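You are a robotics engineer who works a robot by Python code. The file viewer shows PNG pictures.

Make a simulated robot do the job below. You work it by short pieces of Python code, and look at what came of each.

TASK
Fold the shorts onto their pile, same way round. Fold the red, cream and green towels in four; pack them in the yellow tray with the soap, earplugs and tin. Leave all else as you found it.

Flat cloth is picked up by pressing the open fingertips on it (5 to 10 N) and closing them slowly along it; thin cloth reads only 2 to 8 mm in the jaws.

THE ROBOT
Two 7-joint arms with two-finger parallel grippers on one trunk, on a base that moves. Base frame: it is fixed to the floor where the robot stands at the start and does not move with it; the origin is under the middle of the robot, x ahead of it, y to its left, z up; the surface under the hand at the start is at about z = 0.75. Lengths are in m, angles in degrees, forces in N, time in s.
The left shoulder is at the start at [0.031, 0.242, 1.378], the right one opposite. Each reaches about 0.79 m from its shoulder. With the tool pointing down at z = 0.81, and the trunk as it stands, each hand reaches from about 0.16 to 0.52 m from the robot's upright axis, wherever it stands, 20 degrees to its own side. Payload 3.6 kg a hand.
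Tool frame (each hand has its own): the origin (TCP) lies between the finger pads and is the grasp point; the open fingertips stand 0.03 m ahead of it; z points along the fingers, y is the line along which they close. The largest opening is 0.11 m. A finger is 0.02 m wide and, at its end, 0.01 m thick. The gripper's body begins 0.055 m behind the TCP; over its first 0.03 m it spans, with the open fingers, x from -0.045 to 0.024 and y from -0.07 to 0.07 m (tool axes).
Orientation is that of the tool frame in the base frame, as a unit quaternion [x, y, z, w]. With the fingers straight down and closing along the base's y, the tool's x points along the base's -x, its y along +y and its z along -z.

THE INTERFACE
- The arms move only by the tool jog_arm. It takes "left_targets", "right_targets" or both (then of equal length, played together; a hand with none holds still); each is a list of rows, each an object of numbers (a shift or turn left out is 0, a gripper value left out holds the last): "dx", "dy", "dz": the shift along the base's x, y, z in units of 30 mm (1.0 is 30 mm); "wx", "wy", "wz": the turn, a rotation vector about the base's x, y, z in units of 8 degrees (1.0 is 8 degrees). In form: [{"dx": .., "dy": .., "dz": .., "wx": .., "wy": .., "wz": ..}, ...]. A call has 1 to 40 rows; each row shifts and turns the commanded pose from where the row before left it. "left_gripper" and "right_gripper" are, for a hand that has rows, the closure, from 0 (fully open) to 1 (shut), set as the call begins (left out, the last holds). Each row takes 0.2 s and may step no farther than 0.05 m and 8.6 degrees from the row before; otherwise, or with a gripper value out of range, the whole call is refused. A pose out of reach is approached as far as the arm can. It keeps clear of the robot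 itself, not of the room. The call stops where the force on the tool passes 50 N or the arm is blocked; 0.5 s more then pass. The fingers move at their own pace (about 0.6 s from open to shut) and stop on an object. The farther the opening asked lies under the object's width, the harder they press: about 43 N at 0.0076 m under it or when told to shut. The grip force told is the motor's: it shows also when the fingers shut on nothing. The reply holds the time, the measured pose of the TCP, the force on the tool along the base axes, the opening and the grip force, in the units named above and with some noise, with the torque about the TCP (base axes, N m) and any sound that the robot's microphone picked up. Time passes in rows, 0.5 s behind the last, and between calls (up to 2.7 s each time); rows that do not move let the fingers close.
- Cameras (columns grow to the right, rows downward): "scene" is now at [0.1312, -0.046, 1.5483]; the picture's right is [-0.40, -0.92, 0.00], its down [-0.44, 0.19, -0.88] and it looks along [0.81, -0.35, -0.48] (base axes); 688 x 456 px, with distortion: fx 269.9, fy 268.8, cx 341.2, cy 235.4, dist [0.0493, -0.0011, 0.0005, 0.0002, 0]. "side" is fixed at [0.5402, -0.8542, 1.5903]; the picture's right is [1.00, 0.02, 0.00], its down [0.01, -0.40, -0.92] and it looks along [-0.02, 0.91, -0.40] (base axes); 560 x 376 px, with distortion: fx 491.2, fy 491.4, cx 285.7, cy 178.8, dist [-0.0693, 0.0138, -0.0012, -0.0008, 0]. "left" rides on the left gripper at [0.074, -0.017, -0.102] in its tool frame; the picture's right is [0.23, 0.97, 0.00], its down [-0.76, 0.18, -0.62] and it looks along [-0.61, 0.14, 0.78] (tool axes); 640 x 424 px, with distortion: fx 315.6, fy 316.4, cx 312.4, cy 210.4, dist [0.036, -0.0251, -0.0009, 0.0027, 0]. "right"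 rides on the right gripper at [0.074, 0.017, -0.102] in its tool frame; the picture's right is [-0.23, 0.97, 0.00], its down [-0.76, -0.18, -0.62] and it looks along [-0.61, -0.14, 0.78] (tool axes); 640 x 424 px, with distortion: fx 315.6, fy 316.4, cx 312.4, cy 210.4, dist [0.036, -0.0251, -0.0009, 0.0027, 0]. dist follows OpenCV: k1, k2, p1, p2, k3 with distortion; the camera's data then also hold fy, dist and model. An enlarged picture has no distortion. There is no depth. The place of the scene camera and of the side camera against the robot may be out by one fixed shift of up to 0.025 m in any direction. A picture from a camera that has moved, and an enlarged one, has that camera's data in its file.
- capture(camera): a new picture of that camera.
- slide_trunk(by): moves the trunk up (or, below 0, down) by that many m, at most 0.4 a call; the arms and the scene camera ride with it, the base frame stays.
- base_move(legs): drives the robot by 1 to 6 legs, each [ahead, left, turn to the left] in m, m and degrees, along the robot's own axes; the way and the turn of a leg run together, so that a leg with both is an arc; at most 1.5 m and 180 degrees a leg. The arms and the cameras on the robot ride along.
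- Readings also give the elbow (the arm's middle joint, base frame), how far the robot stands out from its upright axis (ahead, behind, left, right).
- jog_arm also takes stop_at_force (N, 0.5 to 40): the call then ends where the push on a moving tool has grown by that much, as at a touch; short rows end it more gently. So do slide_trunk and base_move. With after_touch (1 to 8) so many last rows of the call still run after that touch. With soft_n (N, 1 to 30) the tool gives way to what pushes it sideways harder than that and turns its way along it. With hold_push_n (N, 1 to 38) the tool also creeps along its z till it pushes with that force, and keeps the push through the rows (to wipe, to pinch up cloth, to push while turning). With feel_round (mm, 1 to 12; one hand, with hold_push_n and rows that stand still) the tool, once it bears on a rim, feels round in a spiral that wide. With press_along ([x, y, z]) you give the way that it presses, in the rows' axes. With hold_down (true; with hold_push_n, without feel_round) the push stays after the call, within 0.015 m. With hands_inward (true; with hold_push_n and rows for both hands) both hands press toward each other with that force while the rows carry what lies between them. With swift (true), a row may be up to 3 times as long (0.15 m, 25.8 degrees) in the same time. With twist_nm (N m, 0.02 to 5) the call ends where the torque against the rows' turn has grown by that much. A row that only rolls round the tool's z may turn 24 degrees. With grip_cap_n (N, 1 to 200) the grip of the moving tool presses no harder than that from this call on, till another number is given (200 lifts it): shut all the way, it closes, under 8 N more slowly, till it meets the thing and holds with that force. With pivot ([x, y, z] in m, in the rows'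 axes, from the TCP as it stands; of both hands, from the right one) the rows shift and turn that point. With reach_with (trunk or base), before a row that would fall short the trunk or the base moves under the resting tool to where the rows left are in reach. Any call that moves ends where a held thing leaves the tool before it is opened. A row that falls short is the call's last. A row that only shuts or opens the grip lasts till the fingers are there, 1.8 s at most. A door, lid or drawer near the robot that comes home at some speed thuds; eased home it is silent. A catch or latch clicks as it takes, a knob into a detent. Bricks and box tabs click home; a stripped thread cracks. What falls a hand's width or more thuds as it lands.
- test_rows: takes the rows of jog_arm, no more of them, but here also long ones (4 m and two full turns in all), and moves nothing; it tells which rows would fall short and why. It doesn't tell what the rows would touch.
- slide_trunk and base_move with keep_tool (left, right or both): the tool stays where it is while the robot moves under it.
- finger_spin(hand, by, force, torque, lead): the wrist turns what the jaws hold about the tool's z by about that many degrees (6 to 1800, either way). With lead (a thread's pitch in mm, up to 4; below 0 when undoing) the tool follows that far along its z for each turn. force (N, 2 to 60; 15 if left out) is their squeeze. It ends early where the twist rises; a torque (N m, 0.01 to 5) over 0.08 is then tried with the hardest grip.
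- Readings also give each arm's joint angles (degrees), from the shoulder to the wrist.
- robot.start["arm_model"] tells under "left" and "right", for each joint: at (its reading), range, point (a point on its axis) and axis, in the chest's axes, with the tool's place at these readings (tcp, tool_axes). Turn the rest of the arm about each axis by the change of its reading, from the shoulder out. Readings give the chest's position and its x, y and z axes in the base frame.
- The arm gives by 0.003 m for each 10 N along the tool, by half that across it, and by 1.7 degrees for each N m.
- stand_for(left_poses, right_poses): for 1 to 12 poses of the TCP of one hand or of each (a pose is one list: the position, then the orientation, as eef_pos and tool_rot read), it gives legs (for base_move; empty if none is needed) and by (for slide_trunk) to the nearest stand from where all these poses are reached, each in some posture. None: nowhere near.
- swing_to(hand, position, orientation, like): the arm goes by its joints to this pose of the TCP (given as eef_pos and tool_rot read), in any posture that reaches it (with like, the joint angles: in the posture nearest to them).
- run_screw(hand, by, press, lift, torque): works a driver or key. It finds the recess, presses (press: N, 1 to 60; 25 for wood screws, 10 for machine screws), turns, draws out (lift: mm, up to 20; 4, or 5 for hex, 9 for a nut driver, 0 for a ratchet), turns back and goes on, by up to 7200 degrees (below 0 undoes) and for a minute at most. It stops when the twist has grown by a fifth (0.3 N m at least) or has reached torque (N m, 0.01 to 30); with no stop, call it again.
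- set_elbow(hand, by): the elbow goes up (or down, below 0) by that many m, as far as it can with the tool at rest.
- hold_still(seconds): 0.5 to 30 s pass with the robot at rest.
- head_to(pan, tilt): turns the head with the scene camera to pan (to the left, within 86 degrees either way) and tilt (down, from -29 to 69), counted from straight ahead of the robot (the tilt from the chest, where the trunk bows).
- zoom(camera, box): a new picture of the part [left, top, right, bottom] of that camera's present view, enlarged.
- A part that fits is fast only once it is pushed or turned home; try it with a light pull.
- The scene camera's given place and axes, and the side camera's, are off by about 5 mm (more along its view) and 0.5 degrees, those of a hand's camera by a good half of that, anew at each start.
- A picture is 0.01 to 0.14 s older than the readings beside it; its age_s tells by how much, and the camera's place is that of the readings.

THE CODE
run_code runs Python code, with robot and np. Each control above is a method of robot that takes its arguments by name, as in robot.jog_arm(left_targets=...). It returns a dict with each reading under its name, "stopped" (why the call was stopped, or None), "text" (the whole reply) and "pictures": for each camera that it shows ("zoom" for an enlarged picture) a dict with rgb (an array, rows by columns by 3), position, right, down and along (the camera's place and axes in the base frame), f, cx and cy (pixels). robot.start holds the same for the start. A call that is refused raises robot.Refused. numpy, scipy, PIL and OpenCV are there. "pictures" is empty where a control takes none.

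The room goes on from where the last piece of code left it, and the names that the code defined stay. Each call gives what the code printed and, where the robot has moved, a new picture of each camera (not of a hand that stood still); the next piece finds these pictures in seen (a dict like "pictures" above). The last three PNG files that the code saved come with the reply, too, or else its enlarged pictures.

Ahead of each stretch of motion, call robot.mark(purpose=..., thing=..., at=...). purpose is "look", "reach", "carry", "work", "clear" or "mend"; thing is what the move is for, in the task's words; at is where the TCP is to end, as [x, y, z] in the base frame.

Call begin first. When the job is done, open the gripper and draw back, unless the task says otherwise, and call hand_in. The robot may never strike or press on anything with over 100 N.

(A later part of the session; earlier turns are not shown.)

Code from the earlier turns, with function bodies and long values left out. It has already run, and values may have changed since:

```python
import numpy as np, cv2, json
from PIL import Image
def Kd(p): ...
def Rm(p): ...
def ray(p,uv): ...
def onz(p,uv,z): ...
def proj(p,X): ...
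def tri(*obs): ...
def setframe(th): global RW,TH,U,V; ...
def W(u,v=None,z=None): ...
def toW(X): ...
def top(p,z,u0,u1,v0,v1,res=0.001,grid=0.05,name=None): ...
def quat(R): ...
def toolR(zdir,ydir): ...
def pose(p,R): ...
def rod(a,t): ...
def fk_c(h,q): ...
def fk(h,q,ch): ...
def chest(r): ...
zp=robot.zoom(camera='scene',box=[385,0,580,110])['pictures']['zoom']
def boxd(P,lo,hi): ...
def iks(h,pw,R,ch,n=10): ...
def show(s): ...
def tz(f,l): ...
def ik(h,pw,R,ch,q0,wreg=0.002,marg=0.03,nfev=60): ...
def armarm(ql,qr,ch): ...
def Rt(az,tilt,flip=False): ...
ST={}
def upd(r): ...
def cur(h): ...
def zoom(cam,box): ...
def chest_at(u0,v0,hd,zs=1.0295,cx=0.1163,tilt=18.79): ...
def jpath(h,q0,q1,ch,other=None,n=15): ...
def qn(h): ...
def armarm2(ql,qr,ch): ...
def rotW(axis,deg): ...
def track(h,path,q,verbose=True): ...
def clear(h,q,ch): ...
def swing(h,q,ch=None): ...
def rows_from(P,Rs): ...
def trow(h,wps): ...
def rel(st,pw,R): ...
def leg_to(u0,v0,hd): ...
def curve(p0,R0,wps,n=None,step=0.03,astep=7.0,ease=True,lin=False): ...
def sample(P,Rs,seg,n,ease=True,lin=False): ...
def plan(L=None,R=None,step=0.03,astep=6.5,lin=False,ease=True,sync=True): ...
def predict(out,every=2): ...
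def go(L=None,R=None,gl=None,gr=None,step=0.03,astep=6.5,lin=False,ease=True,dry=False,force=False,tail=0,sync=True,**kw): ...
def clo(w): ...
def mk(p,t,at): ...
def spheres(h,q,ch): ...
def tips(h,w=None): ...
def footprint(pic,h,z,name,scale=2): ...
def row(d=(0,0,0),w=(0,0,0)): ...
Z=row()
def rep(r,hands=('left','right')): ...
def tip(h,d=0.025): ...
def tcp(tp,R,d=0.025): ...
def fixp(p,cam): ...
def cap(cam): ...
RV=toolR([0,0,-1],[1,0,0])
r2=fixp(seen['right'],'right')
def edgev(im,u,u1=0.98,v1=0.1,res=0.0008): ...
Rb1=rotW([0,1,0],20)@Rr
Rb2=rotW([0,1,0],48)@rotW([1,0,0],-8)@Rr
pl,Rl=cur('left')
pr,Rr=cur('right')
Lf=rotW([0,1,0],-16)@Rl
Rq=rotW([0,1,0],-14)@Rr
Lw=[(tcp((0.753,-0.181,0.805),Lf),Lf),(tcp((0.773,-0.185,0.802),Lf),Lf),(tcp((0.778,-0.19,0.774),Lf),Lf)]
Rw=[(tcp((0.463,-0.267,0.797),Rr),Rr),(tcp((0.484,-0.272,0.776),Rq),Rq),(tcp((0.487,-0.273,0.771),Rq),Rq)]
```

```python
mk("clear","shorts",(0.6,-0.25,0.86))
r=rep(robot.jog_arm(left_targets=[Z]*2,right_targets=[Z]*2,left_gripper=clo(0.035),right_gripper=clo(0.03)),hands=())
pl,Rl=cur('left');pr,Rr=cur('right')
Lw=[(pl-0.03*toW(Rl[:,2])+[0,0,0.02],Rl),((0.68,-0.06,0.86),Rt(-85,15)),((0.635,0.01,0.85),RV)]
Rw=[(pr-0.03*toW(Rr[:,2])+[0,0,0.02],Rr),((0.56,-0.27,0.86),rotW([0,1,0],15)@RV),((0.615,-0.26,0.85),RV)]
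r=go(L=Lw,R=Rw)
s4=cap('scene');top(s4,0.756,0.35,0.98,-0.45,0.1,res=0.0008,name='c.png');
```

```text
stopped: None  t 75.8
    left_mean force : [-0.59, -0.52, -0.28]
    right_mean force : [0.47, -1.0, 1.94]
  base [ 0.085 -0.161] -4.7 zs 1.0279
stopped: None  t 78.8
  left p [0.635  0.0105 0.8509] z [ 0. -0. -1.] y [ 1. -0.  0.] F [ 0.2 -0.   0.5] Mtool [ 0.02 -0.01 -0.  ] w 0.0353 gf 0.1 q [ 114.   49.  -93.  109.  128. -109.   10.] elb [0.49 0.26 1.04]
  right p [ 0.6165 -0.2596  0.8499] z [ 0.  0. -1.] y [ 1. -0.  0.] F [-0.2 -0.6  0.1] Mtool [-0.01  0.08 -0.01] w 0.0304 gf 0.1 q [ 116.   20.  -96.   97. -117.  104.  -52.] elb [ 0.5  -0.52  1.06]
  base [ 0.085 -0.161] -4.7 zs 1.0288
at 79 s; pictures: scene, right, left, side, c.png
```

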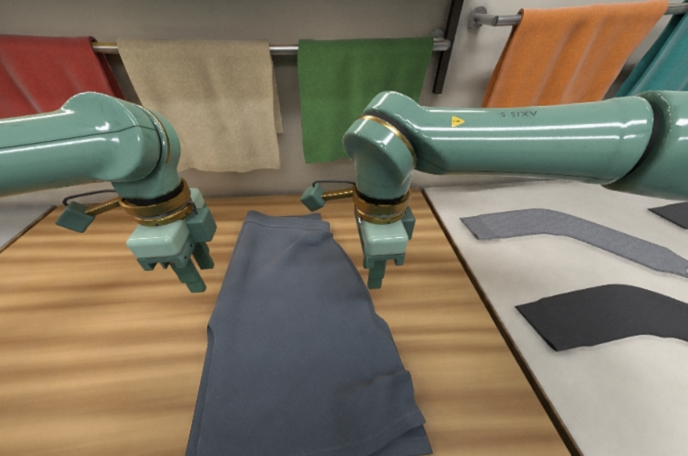

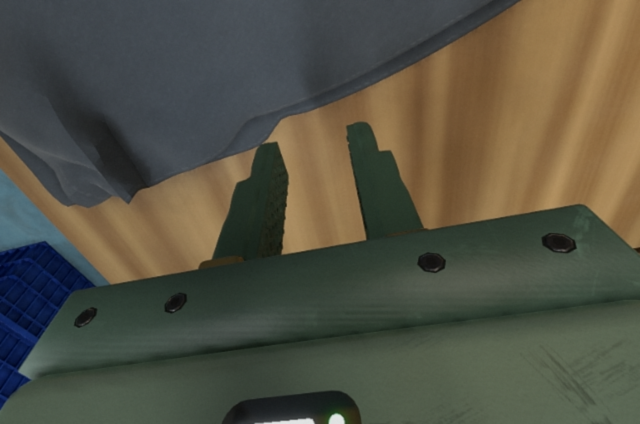

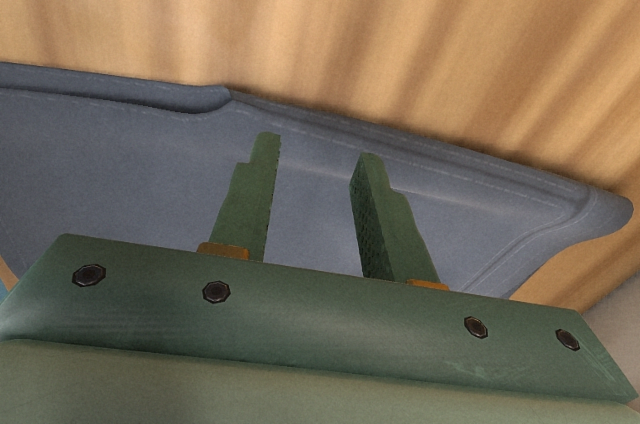

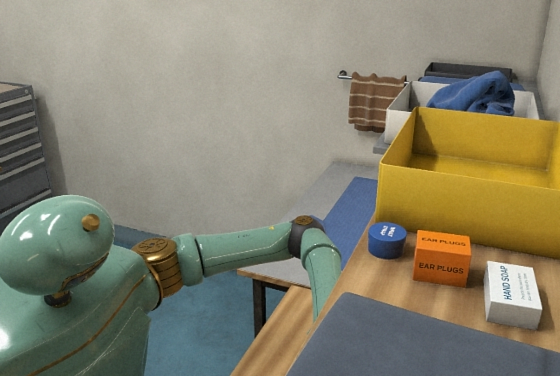

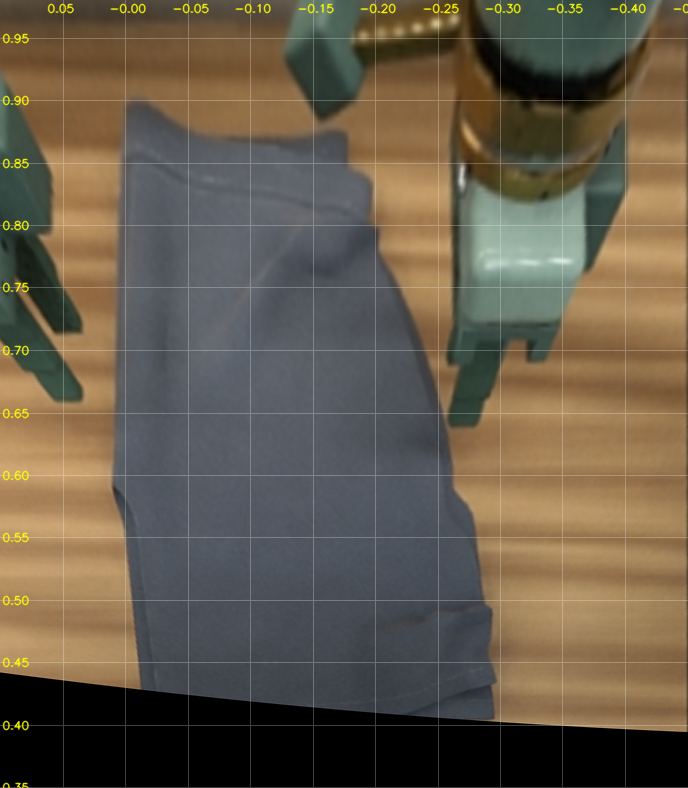

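```python
print('crate',toW(tri((r2,(40,224)),(fixp(seen['right'],'right'),(45,241)))[0]))
mk("reach","shorts",(0.632,-0.222,0.783))
r=go(L=[((0.633,-0.015,0.82),RV),((0.633,-0.02,0.797),RV)],R=[((0.63,-0.228,0.82),RV),((0.632,-0.221,0.797),RV)],gl=clo(0.10),gr=clo(0.10),step=0.02)
r=rep(robot.jog_arm(left_targets=[row((0,0,-0.005))]*2+[Z]*4,right_targets=[row((0,0,-0.005))]*2+[Z]*4,hold_push_n=8,press_along=[0,0,-1]))
```

```text
crate [-0.7898 -0.9013 -0.0955]
stopped: None  t 80.0
  left p [ 0.6326 -0.0199  0.7959] z [ 0.  0. -1.] y [ 1. -0.  0.] F [ 0.1 -0.1  0.5] Mtool [-0.01  0.04 -0.01] w 0.1004 gf 0.0 q [ 108.   44.  -96.  108.  119. -102.   11.] elb [0.5  0.24 1.02]
  right p [ 0.6314 -0.22    0.7966] z [ 0. -0. -1.] y [ 1. -0.  0.] F [0.5 0.3 0. ] Mtool [ 0.07 -0.03 -0.01] w 0.1004 gf 0.2 q [ 110.   12.  -98.   88. -119.   99.  -50.] elb [ 0.51 -0.48  1.02]
  base [ 0.085 -0.161] -4.7 zs 1.0289
stopped: None  t 81.5
    left_mean force : [0.62, 0.2, 7.06]
    right_mean force : [0.7, -1.15, 8.7]
  left p [ 0.6327 -0.0201  0.7844] z [ 0.01  0.   -1.  ] y [ 1.   -0.    0.01] F [-0.3  0.6  9.1] Mtool [-0.05  0.05  0.02] w 0.1001 gf 0.1 q [ 106.   44.  -96.  108.  117. -100.   10.] elb [0.5  0.24 1.01]
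  right p [ 0.631  -0.2207  0.7826] z [ 0. -0. -1.] y [ 1. -0.  0.] F [ 0.6 -0.3  6.5] Mtool [ 0.09 -0.04 -0.01] w 0.1004 gf 0.3 q [ 108.   12.  -98.   87. -120.   98.  -49.] elb [ 0.51 -0.48  1.02]
  base [ 0.085 -0.161] -4.7 zs 1.0292
at 82 s; pictures: scene, right, left, side
```

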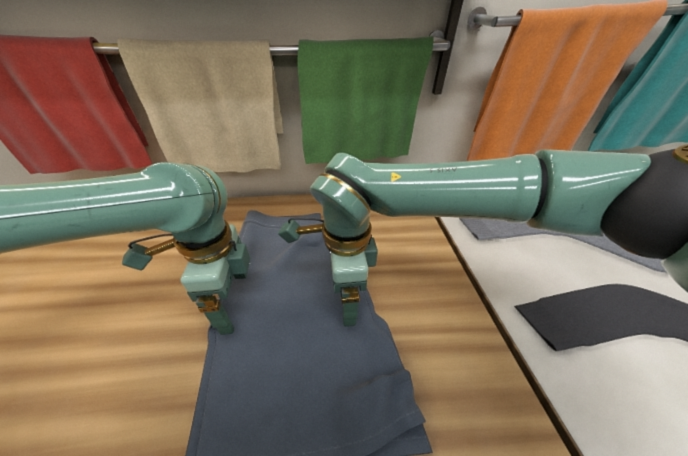

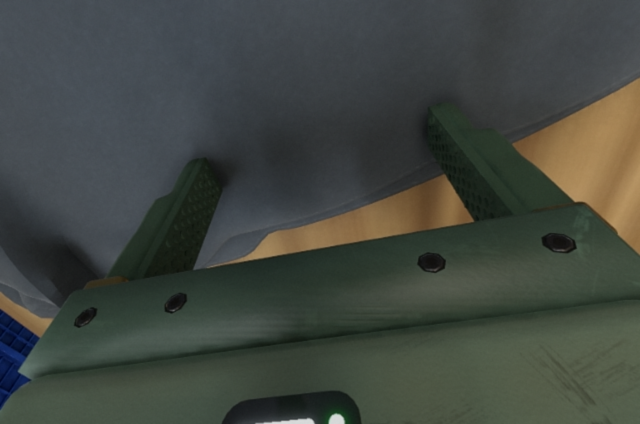

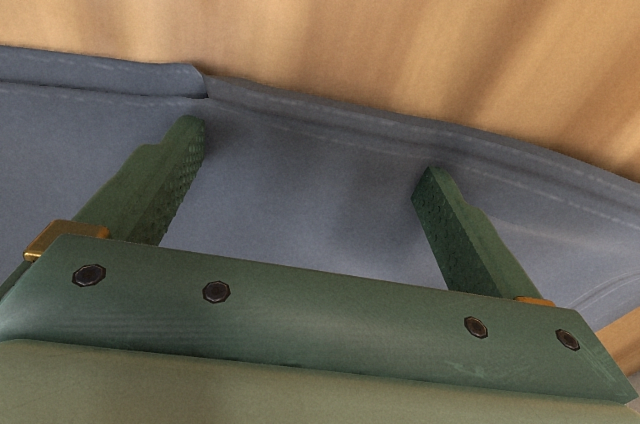

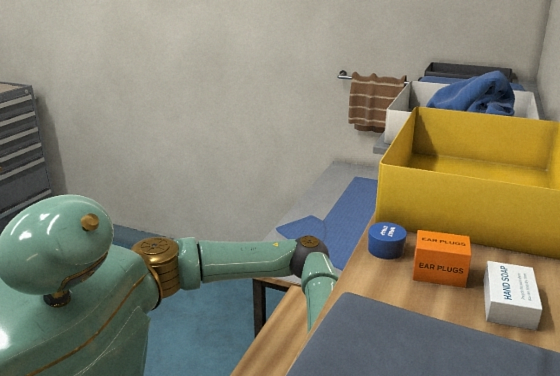

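```python
r=rep(robot.jog_arm(left_targets=[Z]*5,right_targets=[Z]*5,hold_push_n=8,press_along=[0,0,-1],left_gripper=clo(0.045),right_gripper=clo(0.045),grip_cap_n=40))
```

```text
stopped: None  t 84.0
    left_mean force : [-0.79, -0.2, 7.99]
    right_mean force : [0.96, -0.21, 7.6]
  left p [ 0.6325 -0.0209  0.7841] z [ 0.  0. -1.] y [ 1. -0.  0.] F [-0.6  0.3  7.9] Mtool [-0.06  0.04 -0.01] w 0.0453 gf 0.1 q [ 106.   43.  -96.  108.  117. -101.   10.] elb [0.5  0.24 1.01]
  right p [ 0.631  -0.2206  0.7827] z [ 0.01  0.   -1.  ] y [1.   0.   0.01] F [ 0.5 -0.2  7.4] Mtool [0.06 0.01 0.01] w 0.0453 gf 0.0 q [ 108.   12.  -98.   88. -120.   98.  -49.] elb [ 0.51 -0.48  1.02]
  base [ 0.085 -0.161] -4.7 zs 1.0292
at 84 s; pictures: scene, right, left, side
```

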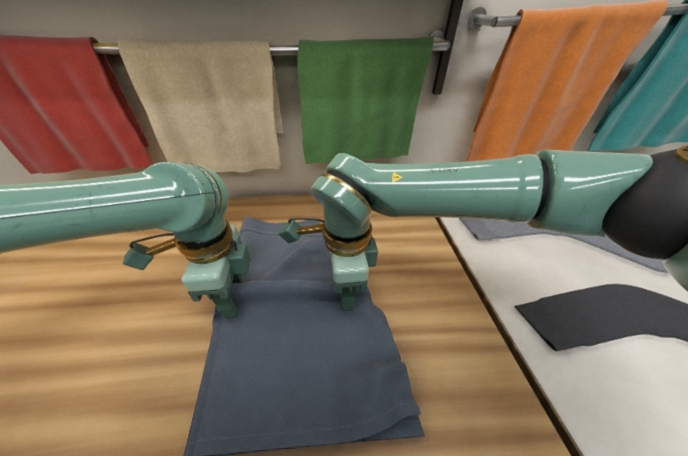

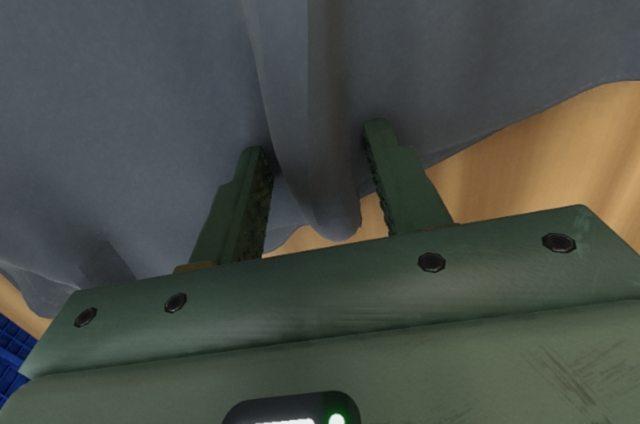

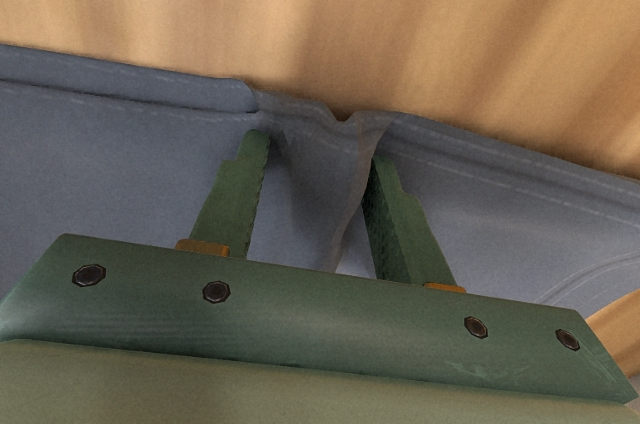

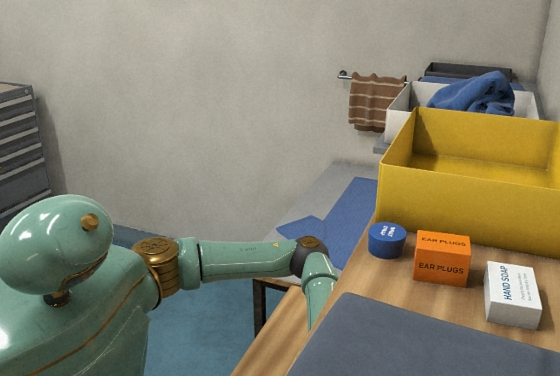

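```python
r=rep(robot.jog_arm(left_targets=[Z]*6,right_targets=[Z]*6,hold_push_n=8,press_along=[0,0,-1],left_gripper=1,right_gripper=1,grip_cap_n=40))
```

```text
stopped: None  t 86.4
    left_mean force : [0.33, -2.5, 7.88]
    right_mean force : [0.84, -0.59, 9.33]
  left p [ 0.6321 -0.0218  0.7847] z [ 0.01  0.   -1.  ] y [1.   0.   0.01] F [ 1.3 -2.3  7.5] Mtool [-0.04 -0.03 -0.01] w 0.0099 gf 41.6 q [ 106.   43.  -96.  108.  117. -101.   11.] elb [0.5  0.24 1.01]
  right p [ 0.6311 -0.2209  0.786 ] z [ 0.  0. -1.] y [1. 0. 0.] F [0.1 0.  8.3] Mtool [ 0.09 -0.04  0.01] w 0.0081 gf 37.8 q [ 109.   12.  -98.   88. -120.   98.  -49.] elb [ 0.51 -0.48  1.02]
  base [ 0.085 -0.161] -4.7 zs 1.0292
at 86 s; pictures: scene, right, left, side
```

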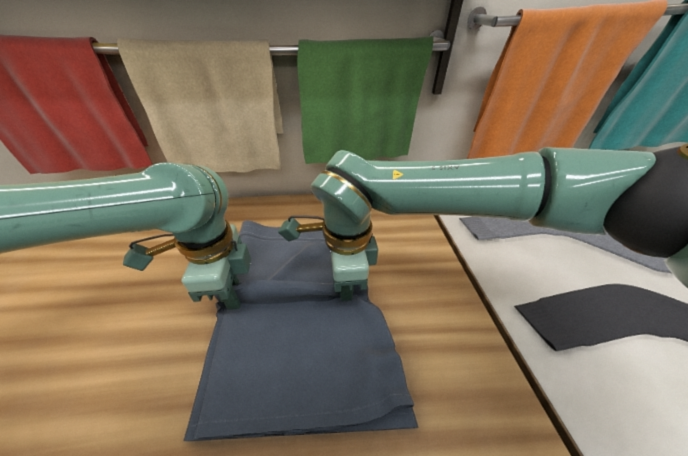

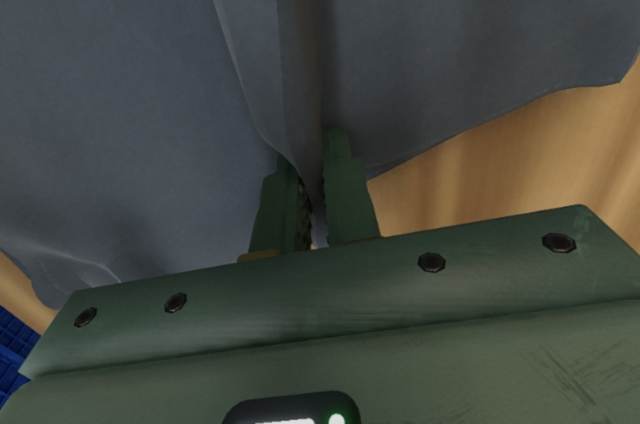

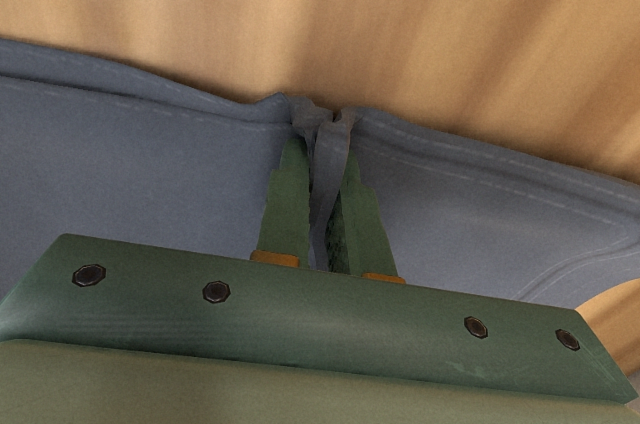

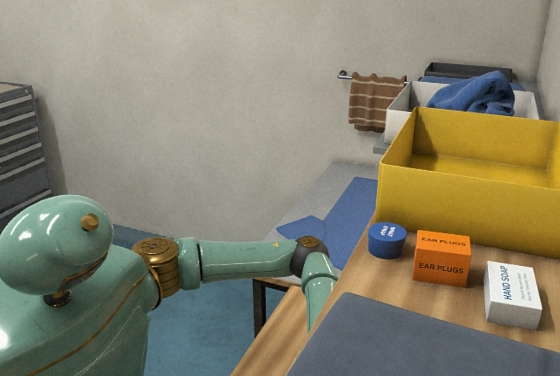

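```python
def Rf(t,yaw=0,R0=None): return rotW([0,0,1],yaw)@rotW([0,1,0],-t)@(RV if R0 is None else R0)
chP=chest_at(0.16,-0.25,0,1.46,0.0113,1.75)
for h,v in(('left',-0.15),('right',-0.35)):
    q=qn(h);print(h)
    s=ik(h,(0.52,v+0.13,1.02),Rf(12),chest(ST),q,marg=-1);show(s);q=s['q']
    for pw,R in[((0.6,v,1.48),Rf(20)),((0.75,v,1.48),Rf(50)),((0.9,v,1.45),Rf(68)),((0.8,v,1.33),Rf(65)),((0.69,v,1.25),Rf(62))]:
        s=ik(h,pw,R,chP,q,marg=-1);show(s);q=s['q']
mk("carry","shorts",(0.69,-0.35,1.25))
pl,Rl=cur('left');pr,Rr=cur('right')
r=go(L=[(pl+[-0.005,0,0.03],Rf(0)),(pl+[-0.05,0,0.10],Rf(8))],R=[(pr+[-0.005,0,0.03],Rf(0)),(pr+[-0.05,0,0.10],Rf(8))],step=0.02)
```

```text
left
  q [ 149.   48.  -94.  129.  153. -114.   32.] pe 0.000 re 0.0 elb [0.44 0.26 1.17] {}
  q [ 126.   29.  -95.  102.  137. -108.   17.] pe 0.000 re 0.0 elb [0.43 0.12 1.62] {}
  q [116.  25. -97.  92.  91. -88.   7.] pe 0.000 re 0.0 elb [0.46 0.1  1.58] {}
  q [ 105.   12. -103.   57.   60.  -55.   -5.] pe 0.000 re 0.0 elb [0.5  0.03 1.52] {}
  q [  96.   24. -105.   91.   46.  -74.   23.] pe 0.000 re 0.0 elb [0.49 0.09 1.47] {}
  q [  87.   30. -107.  113.   42.  -94.   41.] pe 0.000 re 0.0 elb [0.47 0.12 1.43] {'shelf': 0.032}
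right
  q [ 136.   18.  -82.  111. -111.  117.  -38.] pe 0.000 re 0.0 elb [ 0.47 -0.51  1.17] {'head': 0.053}
  q [ 124.   29.  -93.  102. -114.  110.  -53.] pe 0.000 re 0.0 elb [ 0.43 -0.62  1.61] {}
  q [ 116.   26.  -97.   92. -140.   87.  -44.] pe 0.000 re 0.0 elb [ 0.46 -0.6   1.58] {}
  q [ 109.   10. -113.   57. -142.   50.  -28.] pe 0.000 re 0.0 elb [ 0.49 -0.52  1.54] {}
  q [ 120.    9. -142.   91. -160.   56.   19.] pe 0.000 re 0.0 elb [ 0.48 -0.52  1.59] {}
  q [ 120.    6. -143.  110. -160.   70.   24.] pe 0.011 re 7.5 elb [ 0.48 -0.51  1.59] {'shelf': 0.045}
stopped: None  t 88.3
  left p [ 0.5825 -0.0213  0.8806] z [ 0.13 -0.   -0.99] y [ 0.99 -0.01  0.13] F [-0.  -5.3 -0.1] Mtool [ 0.03 -0.1   0.01] w 0.0093 gf 39.2 q [ 121.   48.  -94.  125.  126. -107.   25.] elb [0.48 0.26 1.07]
  right p [ 0.5816 -0.2195  0.8816] z [ 0.14 -0.   -0.99] y [0.99 0.   0.14] F [ 0.3  5.3 -1.1] Mtool [ 0.07  0.08 -0.02] w 0.0071 gf 32.8 q [ 120.   16.  -94.  106. -120.  104.  -38.] elb [ 0.5  -0.5   1.08]
  base [ 0.085 -0.161] -4.7 zs 1.0289
at 88 s; pictures: scene, right, left, side
```

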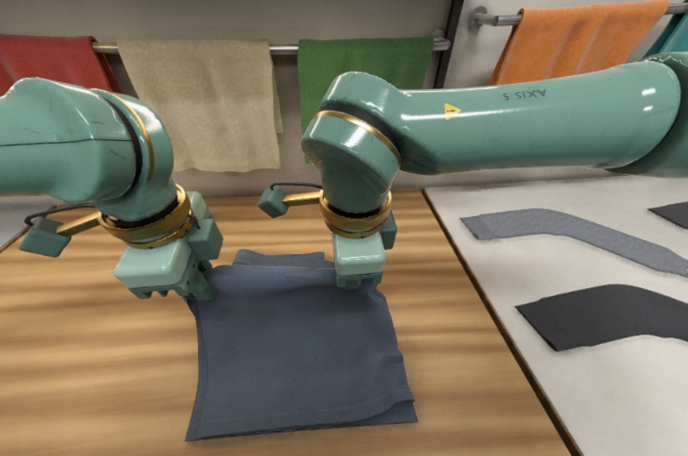

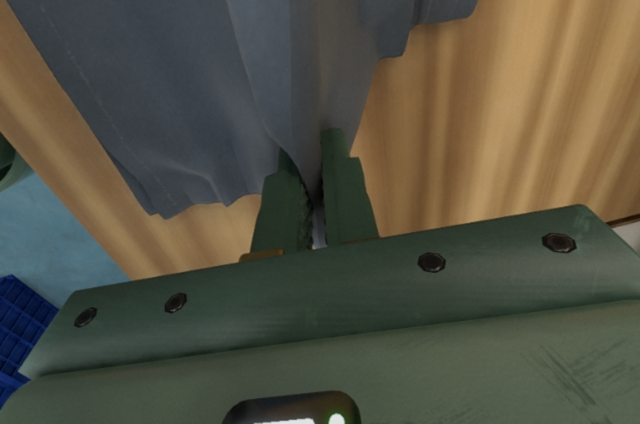

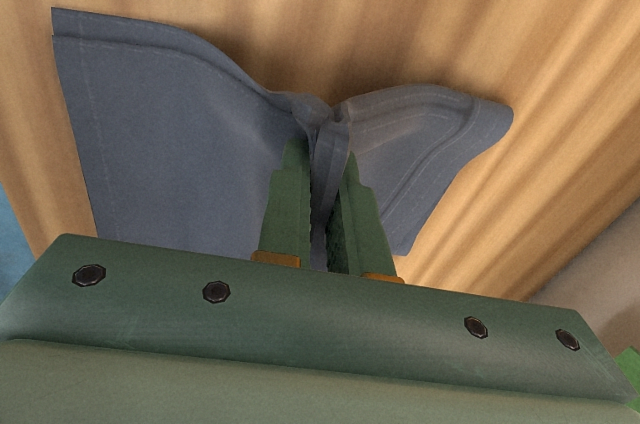

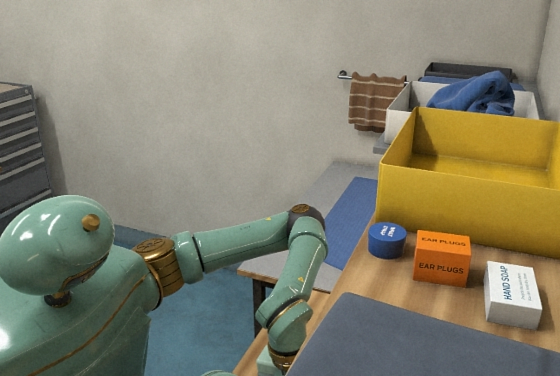

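```python
for zs,v0,te in[(1.46,-0.25,42),(1.40,-0.25,45),(1.36,-0.25,50),(1.40,-0.30,45),(1.40,-0.20,45)]:
    chP=chest_at(0.16,v0,0,zs,0.0113,1.75);print(zs,v0,te)
    for h,v,q in(('left',-0.15,[126,29,-95,102,137,-108,17.]),('right',-0.35,[124,29,-93,102,-114,110,-53.])):
        q=np.array(q)
        for i,(pw,R) in enumerate([((0.6,v,1.48),Rf(20)),((0.75,v,1.48),Rf(50)),((0.9,v,1.45),Rf(62)),((0.8,v,1.33),Rf((62+te)/2)),((0.69,v,1.25),Rf(te))]):
            s=ik(h,pw,R,chP,q,marg=-1);q=s['q']
            if i in(2,4) and (h=='right' or s['pe']>0.001): show(s)
```

```text
1.46 -0.25 42
  q [ 104.   10. -100.   52. -141.   58.  -45.] pe 0.000 re 0.0 elb [ 0.5  -0.52  1.52] {}
  q [ 111.   21. -127.  107. -148.   68.   -3.] pe 0.000 re 0.0 elb [ 0.48 -0.58  1.54] {'shelf': 0.055}
1.4 -0.25 45
  q [ 108.    7.  -94.   45. -138.   62.  -57.] pe 0.000 re 0.0 elb [ 0.49 -0.5   1.48] {}
  q [ 118.   23. -125.  110. -145.   71.   -7.] pe 0.000 re 0.0 elb [ 0.46 -0.59  1.52] {'shelf': 0.052}
1.36 -0.25 50
  q [ 111.    4.  -92.   37. -133.   63.  -65.] pe 0.000 re 0.0 elb [ 0.49 -0.48  1.46] {}
  q [ 123.   23. -125.  113. -146.   72.   -5.] pe 0.000 re 0.0 elb [ 0.45 -0.59  1.5 ] {'shelf': 0.046}
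1.4 -0.3 45
  q [ 107.   -3.  -94.   34. -137.   62.  -58.] pe 0.000 re 0.0 elb [ 0.49 -0.5   1.48] {}
  q [ 117.   14. -123.  105. -142.   72.   -5.] pe 0.000 re 0.0 elb [ 0.48 -0.59  1.52] {'shelf': 0.052}
1.4 -0.2 45
  q [ 107.   15.  -92.   51. -138.   61.  -59.] pe 0.000 re 0.0 elb [ 0.49 -0.5   1.48] {}
  q [ 118.   32. -125.  114. -147.   69.  -11.] pe 0.000 re 0.0 elb [ 0.45 -0.59  1.51] {'shelf': 0.052}
at 88 s; pictures: none, as the robot has not moved
```

```python
r=go(L=[((0.55,-0.024,0.93),Rf(10)),((0.527,-0.025,1.02),Rf(11))],R=[((0.55,-0.217,0.93),Rf(10)),((0.527,-0.216,1.02),Rf(11))],step=0.025)
a=cap('left');b=cap('right')
Image.fromarray(np.hstack([a['rgb'],b['rgb']])).save('a.png')
```

```text
stopped: None  t 91.0
  left p [ 0.5271 -0.024   1.02  ] z [ 0.19  0.   -0.98] y [0.98 0.01 0.19] F [ 0.  -0.9 -0.7] Mtool [ 0.03 -0.01  0.01] w 0.0093 gf 38.2 q [ 146.   47.  -91.  127.  154. -116.   34.] elb [0.45 0.26 1.16]
  right p [ 0.5265 -0.2171  1.0209] z [ 0.19 -0.   -0.98] y [ 0.98 -0.    0.19] F [-0.1  0.9 -1.9] Mtool [ 0.02  0.   -0.01] w 0.0071 gf 33.2 q [ 136.   17.  -82.  109. -110.  118.  -40.] elb [ 0.47 -0.5   1.17]
  base [ 0.085 -0.161] -4.7 zs 1.0272
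at 92 s; pictures: scene, right, left, side, a.png
```

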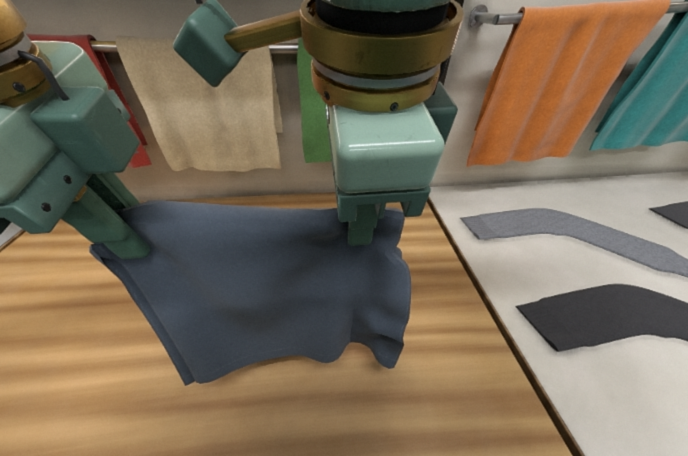

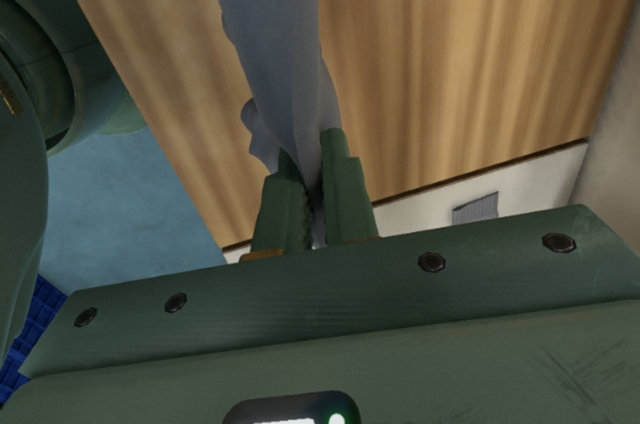

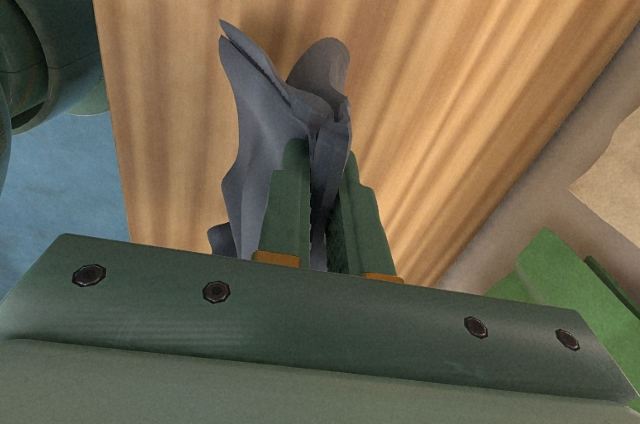

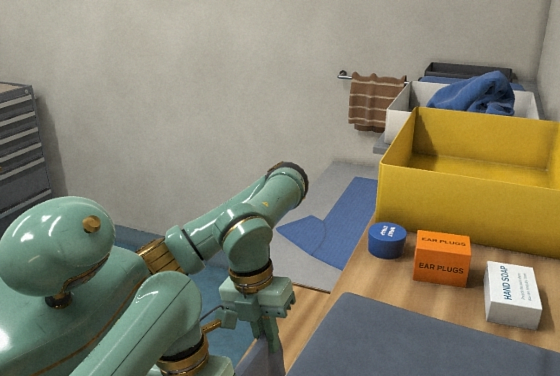

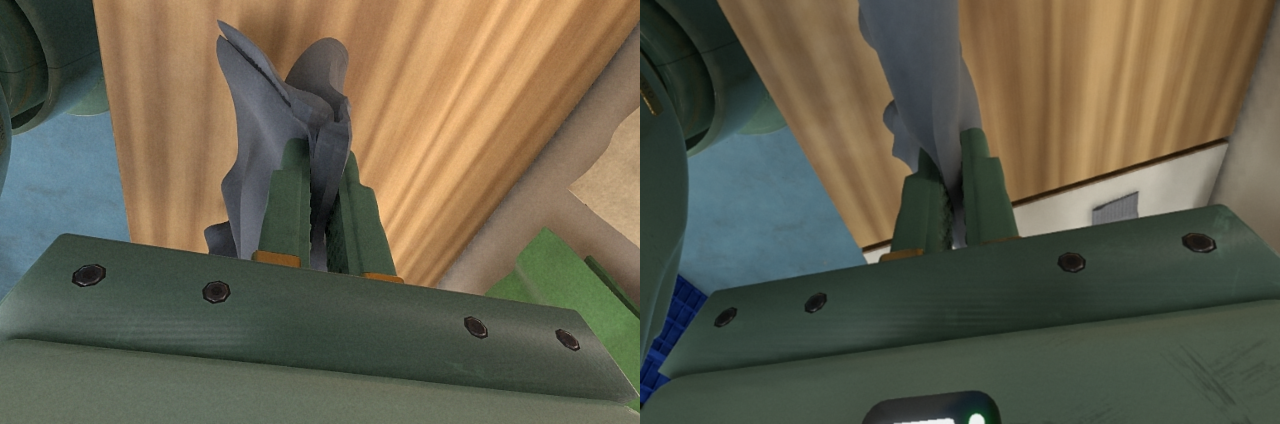

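```python
r=rep(robot.slide_trunk(by=0.39));print(ST['chest position'],ST['chest axes'],ST['stands out'])
```

```text
stopped: None  t 97.6
  left p [ 0.5274 -0.0238  1.4088] z [ 0.2  -0.   -0.98] y [0.98 0.   0.2 ] F [-0.  -0.8 -1. ] Mtool [0.02 0.07 0.  ] w 0.0093 gf 38.0 q [ 124.   40.  -99.  106.  143. -112.   16.] elb [0.37 0.24 1.56]
  right p [ 0.5267 -0.2171  1.4103] z [ 0.2  -0.   -0.98] y [ 0.98 -0.    0.2 ] F [ 0.2  0.2 -1.2] Mtool [ 0.09 -0.01 -0.02] w 0.0071 gf 33.7 q [ 124.   13. -100.   88. -101.  103.  -54.] elb [ 0.35 -0.47  1.58]
  base [ 0.085 -0.161] -4.7 zs 1.419
[0.0302, -0.188, 1.419] [[0.8999, -0.4357, -0.0193], [0.4358, 0.9, -0.0002], [0.0174, -0.0083, 0.9998]] [0.48, 0.32, 0.49, 0.35]
at 98 s; pictures: scene, right, left, side
```

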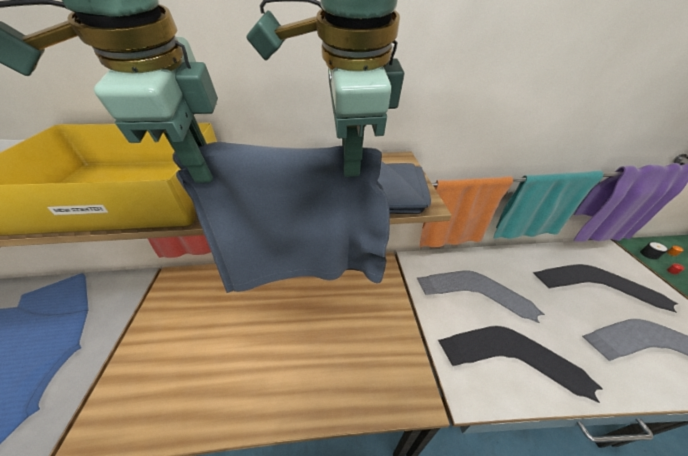

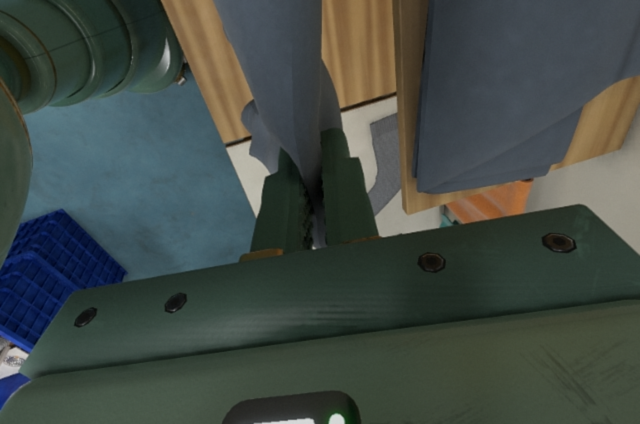

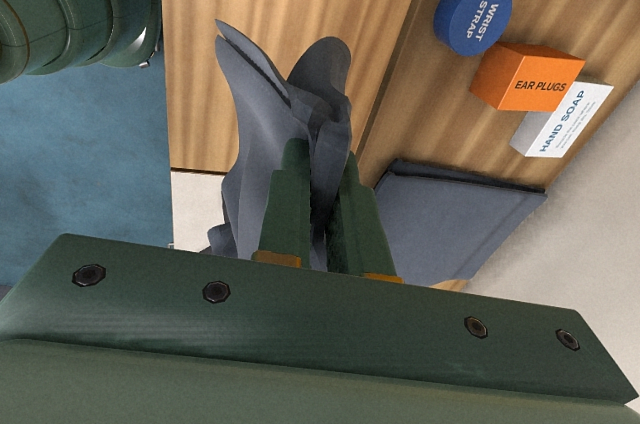

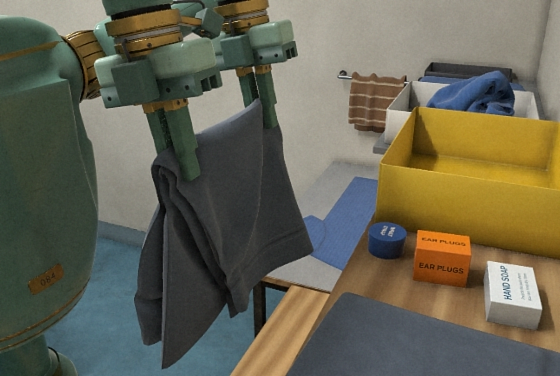

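```python
l5=seen['left'];r5=fixp(seen['right'],'right');sd5=seen['side'];s5=fixp(seen['scene'],'scene')
zs=zoom('side',[100,80,360,376])
for h in('left','right'):
    T=tips(h);print(h,'side',[proj(sd5,t).mean(0).round(1) for t in T],'scene',[proj(s5,t).mean(0).round(1) for t in T])
X,e=tri((l5,(390,169)),(sd5,(345,292)));print('pile near-left',toW(X),e)
X,e=tri((l5,(546,194)),(fixp(zp,'scene'),(52,70)));print('pile far-left',toW(X),e)
X,e=tri((r5,(419,188)),(s5,(430,207)),(fixp(zp,'scene'),(588,272)));print('pile near-right',toW(X),e)
X,e=tri((r5,(407,213)),(s5,(449,216)));print('shelf corner',toW(X),e)
print('wall/shelf line',[toW(onz(l5,uv,1.195)) for uv in[(548,190),(600,100),(636,25)]])
print('tin',toW(tri((l5,(480,15)),(sd5,(386,232)))[0]),'soap',toW(tri((l5,(570,120)),(sd5,(512,280)))[0]))
for nm,a,b in[('hem inner',(228,291),(219,22)),]: print(nm,toW(tri((s5,a),(l5,b))[0]))
print('hem outer',toW(tri((s5,(378,282)),(sd5,(163,367)))[0]),'waist fold corner',toW(tri((l5,(335,40)),(sd5,(311,254)))[0]))
```

```text
left side [array([253.4, 131.2]), array([265.8, 130.1])] scene [array([203.2, 178.9]), array([206.3, 168.9])]
right side [array([173.1, 183.6]), array([186.4, 183.2])] scene [array([354.4, 171.9]), array([353. , 163.6])]
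pile near-left [ 0.687  -0.1178  1.2173] [0.0029847123265945054, 0.0029847123265947157]
pile far-left [ 0.942  -0.1348  1.2167] [0.0005998581790008632, 0.0005998581790010408]
pile near-right [ 0.664  -0.3993  1.2127] [0.001770773965978606, 0.005108027239660723, 0.004687672881859067]
shelf corner [ 0.6545 -0.4495  1.1901] [0.0022220203168305023, 0.002222020316830451]
wall/shelf line [array([ 0.9725, -0.1404,  1.195 ]), array([ 0.9353, -0.006 ,  1.195 ]), array([0.9062, 0.0723, 1.195 ])]
tin [0.7043 0.0437 1.2194] soap [ 0.8807 -0.027   1.2235]
hem inner [ 0.4857 -0.0116  1.193 ]
hem outer [ 0.5121 -0.2638  1.1588] waist fold corner [ 0.5975 -0.0035  1.183 ]
at 101 s; pictures: 185_zoom.png
```

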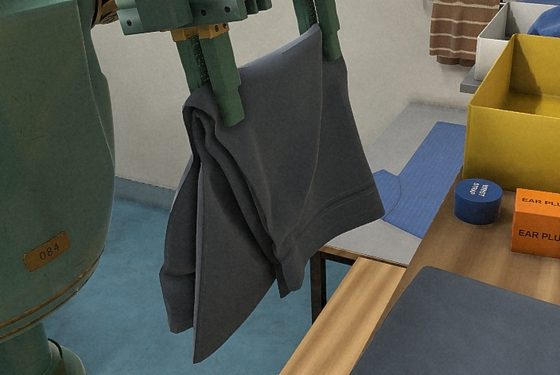

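```python
r=go(L=[((0.535,-0.024,1.505),Rf(28))],R=[((0.535,-0.217,1.505),Rf(28))],step=0.025)
r=rep(robot.base_move(legs=[leg_to(0.16,-0.255,-4.7)]))
def pair(u,z,t,vl=-0.153,d=0.192,yaw=-3,dd=0.03):
    R=Rf(t,yaw);dv=rotW([0,0,1],yaw)@W(0,-d,0)
    pl=np.array([u,vl+(u-0.715)*np.tan(np.radians(yaw)),z]);pr=pl+toW(dv)
    return (tcp(pl,R,dd),R),(tcp(pr,R,dd),R)
P1=[pair(0.76,1.485,45),pair(0.885,1.47,60)]
P2=[pair(0.878,1.43,60),pair(0.835,1.372,58),pair(0.775,1.305,54),pair(0.72,1.255,50)]
go(L=[p[0] for p in P1+P2],R=[p[1] for p in P1+P2],dry=True)
```

```text
stopped: None  t 104.9
  left p [ 0.5352 -0.0241  1.506 ] z [ 0.47  0.   -0.88] y [0.88 0.   0.47] F [ 0.5 -0.5 -0.7] Mtool [0.14 0.06 0.01] w 0.009 gf 37.4 q [ 134.   40.  -95.  104.  139. -115.   17.] elb [0.34 0.23 1.59]
  right p [ 0.5351 -0.217   1.5059] z [ 0.46  0.   -0.89] y [ 0.89 -0.    0.46] F [-0.7  0.5 -1.4] Mtool [ 0.02 -0.04 -0.03] w 0.0071 gf 33.6 q [ 134.   14.  -98.   88. -106.  102.  -54.] elb [ 0.32 -0.47  1.63]
  base [ 0.085 -0.161] -4.7 zs 1.419
stopped: None  t 107.3
  left p [ 0.6062 -0.1164  1.5062] z [ 0.47  0.   -0.88] y [0.88 0.   0.47] F [ 0.1 -0.9 -0.7] Mtool [0.09 0.09 0.01] w 0.009 gf 37.9 q [ 134.   40.  -95.  104.  139. -115.   17.] elb [0.41 0.14 1.59]
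  right p [ 0.6061 -0.3093  1.5056] z [ 0.46  0.   -0.89] y [0.89 0.   0.46] F [-0.4  0.3 -1.3] Mtool [ 0.05 -0.01 -0.03] w 0.0071 gf 33.2 q [ 134.   14.  -98.   88. -106.  102.  -54.] elb [ 0.39 -0.57  1.63]
  base [ 0.159 -0.254] -4.9 zs 1.4191
20 rows; every row is in reach
({'arms': 0.034}, {'left': array([  98.,   39., -103.,  116.,   67.,  -89.,   26.]), 'right': array([ 119.,   11., -127.,  105., -146.,   69.,    2.])})
at 108 s; pictures: scene, right, left, side
```

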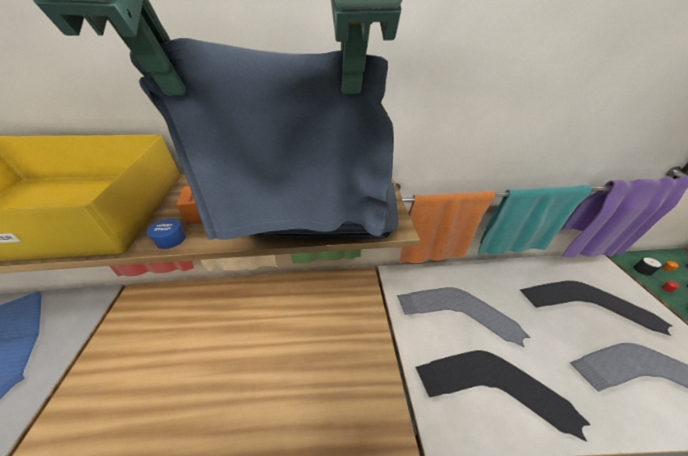

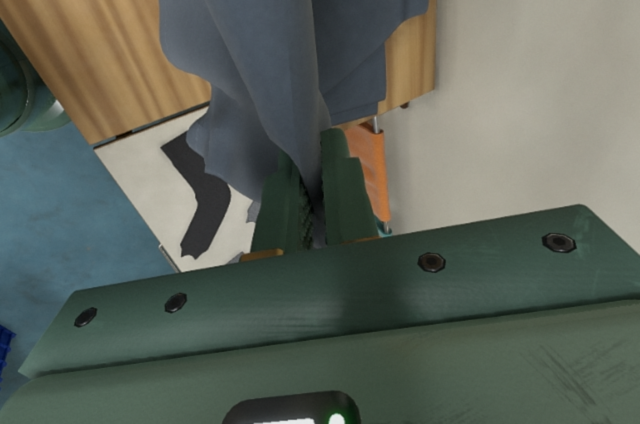

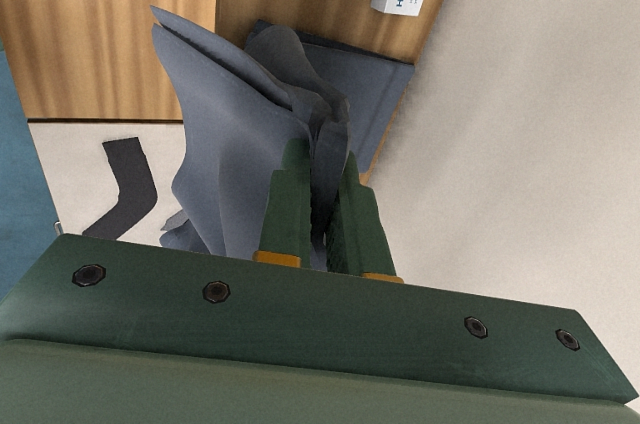

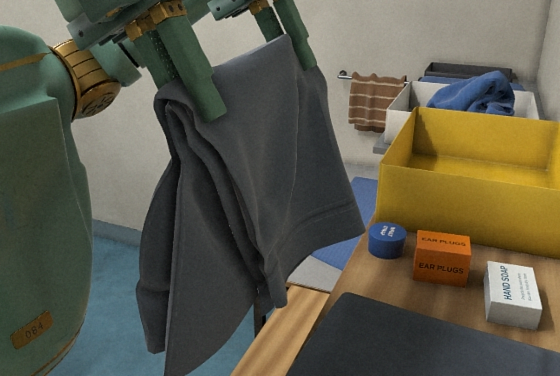

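```python
P1=[pair(0.76,1.485,45),pair(0.915,1.465,64)]
r=go(L=[p[0] for p in P1],R=[p[1] for p in P1],step=0.025)
```

```text
stopped: None  t 114.4
  left p [ 0.8881 -0.163   1.4781] z [ 0.9  -0.05 -0.44] y [ 0.44 -0.02  0.9 ] F [ 0.7  0.3 -2. ] Mtool [ 0.06 -0.07  0.02] w 0.0084 gf 34.8 q [105.  20. -86.  61.  69. -69. -18.] elb [0.51 0.03 1.49]
  right p [ 0.8786 -0.3548  1.4772] z [ 0.9  -0.05 -0.44] y [ 0.44 -0.03  0.9 ] F [-1.   0.9 -0.9] Mtool [ 0.15 -0.08 -0.02] w 0.0071 gf 33.1 q [ 111.   -0. -103.   43. -131.   59.  -50.] elb [ 0.46 -0.5   1.52]
  base [ 0.159 -0.254] -4.9 zs 1.4191
at 115 s; pictures: scene, right, left, side
```

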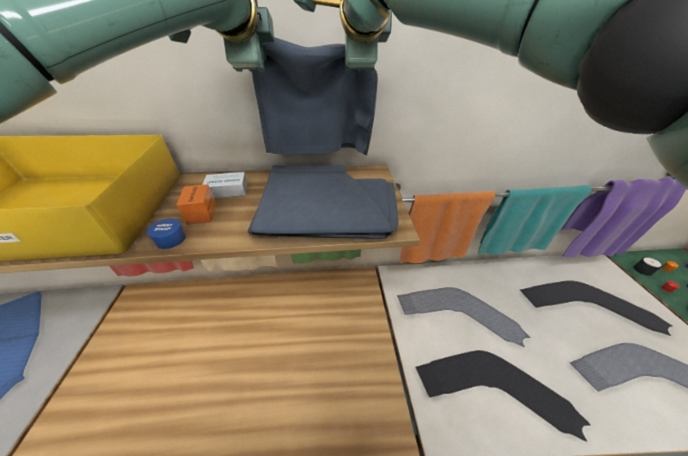

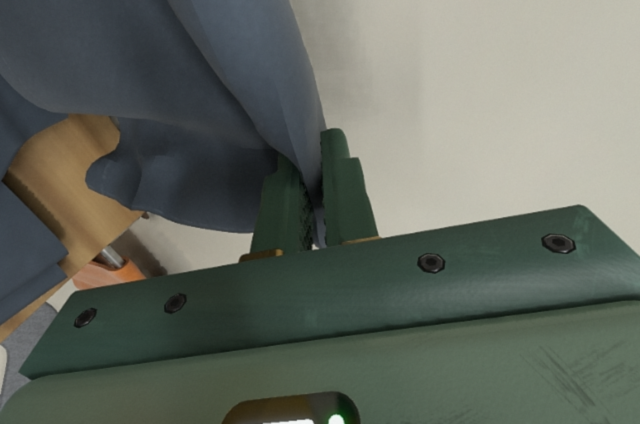

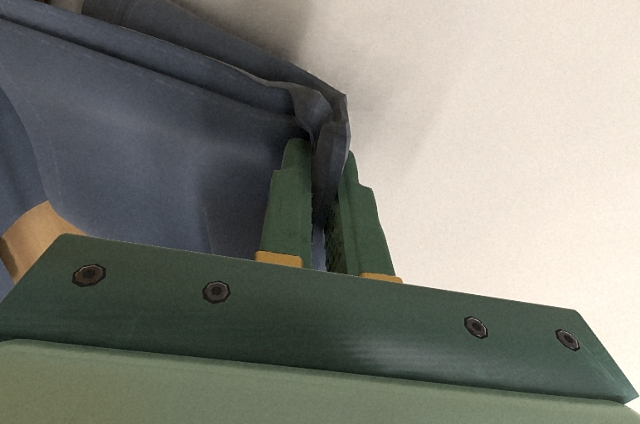

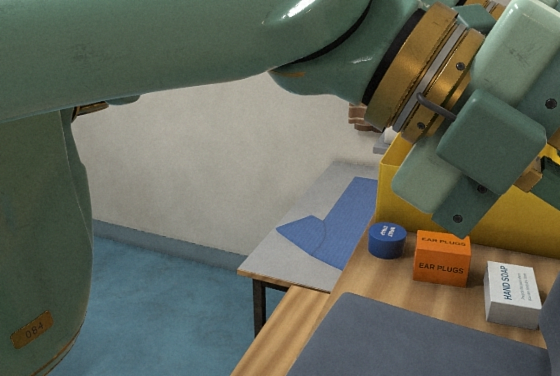

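```python
s6=fixp(seen['scene'],'scene');r6=fixp(seen['right'],'right');l6=seen['left']
def onu(p,uv,u):
    o,v=ray(p,uv);o=toW(o);v=toW(v);return o+v*(u-o[0])/v[0]
z6=fixp(zoom('scene',[230,30,430,250]),'scene')
for uv in[(266,152),(300,153),(335,152),(360,153),(369,153)]: print(uv,onu(s6,uv,0.88),onu(s6,uv,0.92))
print(toW(tri((s6,(360,153)),(r6,(87,180)))[0]))
print('pile',[toW(onz(s6,uv,1.217)).round(3) for uv in[(250,228),(272,167),(398,228),(345,167)]])
```

```text
(266, 152) [ 0.88   -0.1434  1.2812] [ 0.92   -0.1353  1.2629]
(300, 153) [ 0.88   -0.2201  1.2762] [ 0.92   -0.2171  1.2576]
(335, 152) [ 0.88   -0.3018  1.2757] [ 0.92   -0.3042  1.2571]
(360, 153) [ 0.88   -0.3612  1.2708] [ 0.92   -0.3676  1.2519]
(369, 153) [ 0.88   -0.3829  1.2699] [ 0.92   -0.3907  1.2509]
[ 0.8864 -0.368   1.2699]
pile [array([ 0.687, -0.124,  1.217]), array([ 0.931, -0.141,  1.217]), array([ 0.663, -0.408,  1.217]), array([ 0.916, -0.329,  1.217])]
at 116 s; pictures: 194_zoom.png
```

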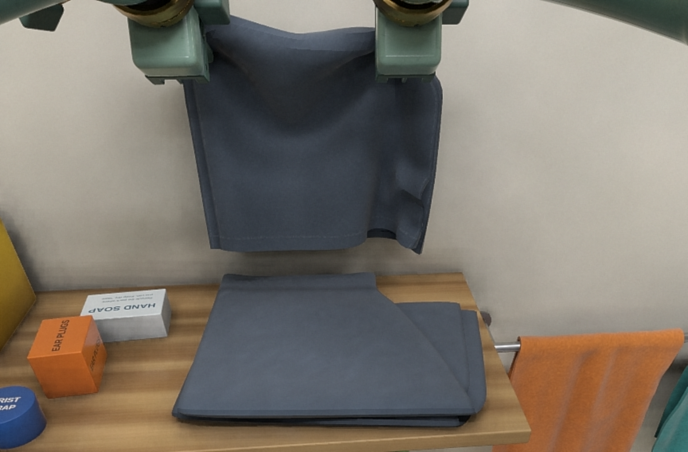

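```python
P2=[pair(0.912,1.425,64),pair(0.882,1.393,62),pair(0.835,1.35,59),pair(0.785,1.305,55)]
r=go(L=[p[0] for p in P2],R=[p[1] for p in P2],step=0.018)
z=zoom('scene',[220,100,440,260])
```

```text
stopped: None  t 119.9
  left p [ 0.7609 -0.1551  1.3229] z [ 0.82 -0.05 -0.57] y [ 0.57 -0.03  0.82] F [ 0.2 -0.2 -0.9] Mtool [-0.02 -0.01  0.  ] w 0.0084 gf 34.7 q [ 96.  36. -94. 104.  64. -85.  14.] elb [0.49 0.12 1.44]
  right p [ 0.7501 -0.347   1.323 ] z [ 0.82 -0.04 -0.57] y [ 0.57 -0.02  0.82] F [-1.3  0.4 -0.3] Mtool [-0.04 -0.04 -0.02] w 0.0071 gf 32.6 q [ 111.   15. -113.   93. -151.   74.  -18.] elb [ 0.45 -0.58  1.51]
  base [ 0.159 -0.254] -4.9 zs 1.4191
at 120 s; pictures: scene, right, left, side, 197_zoom.png
```

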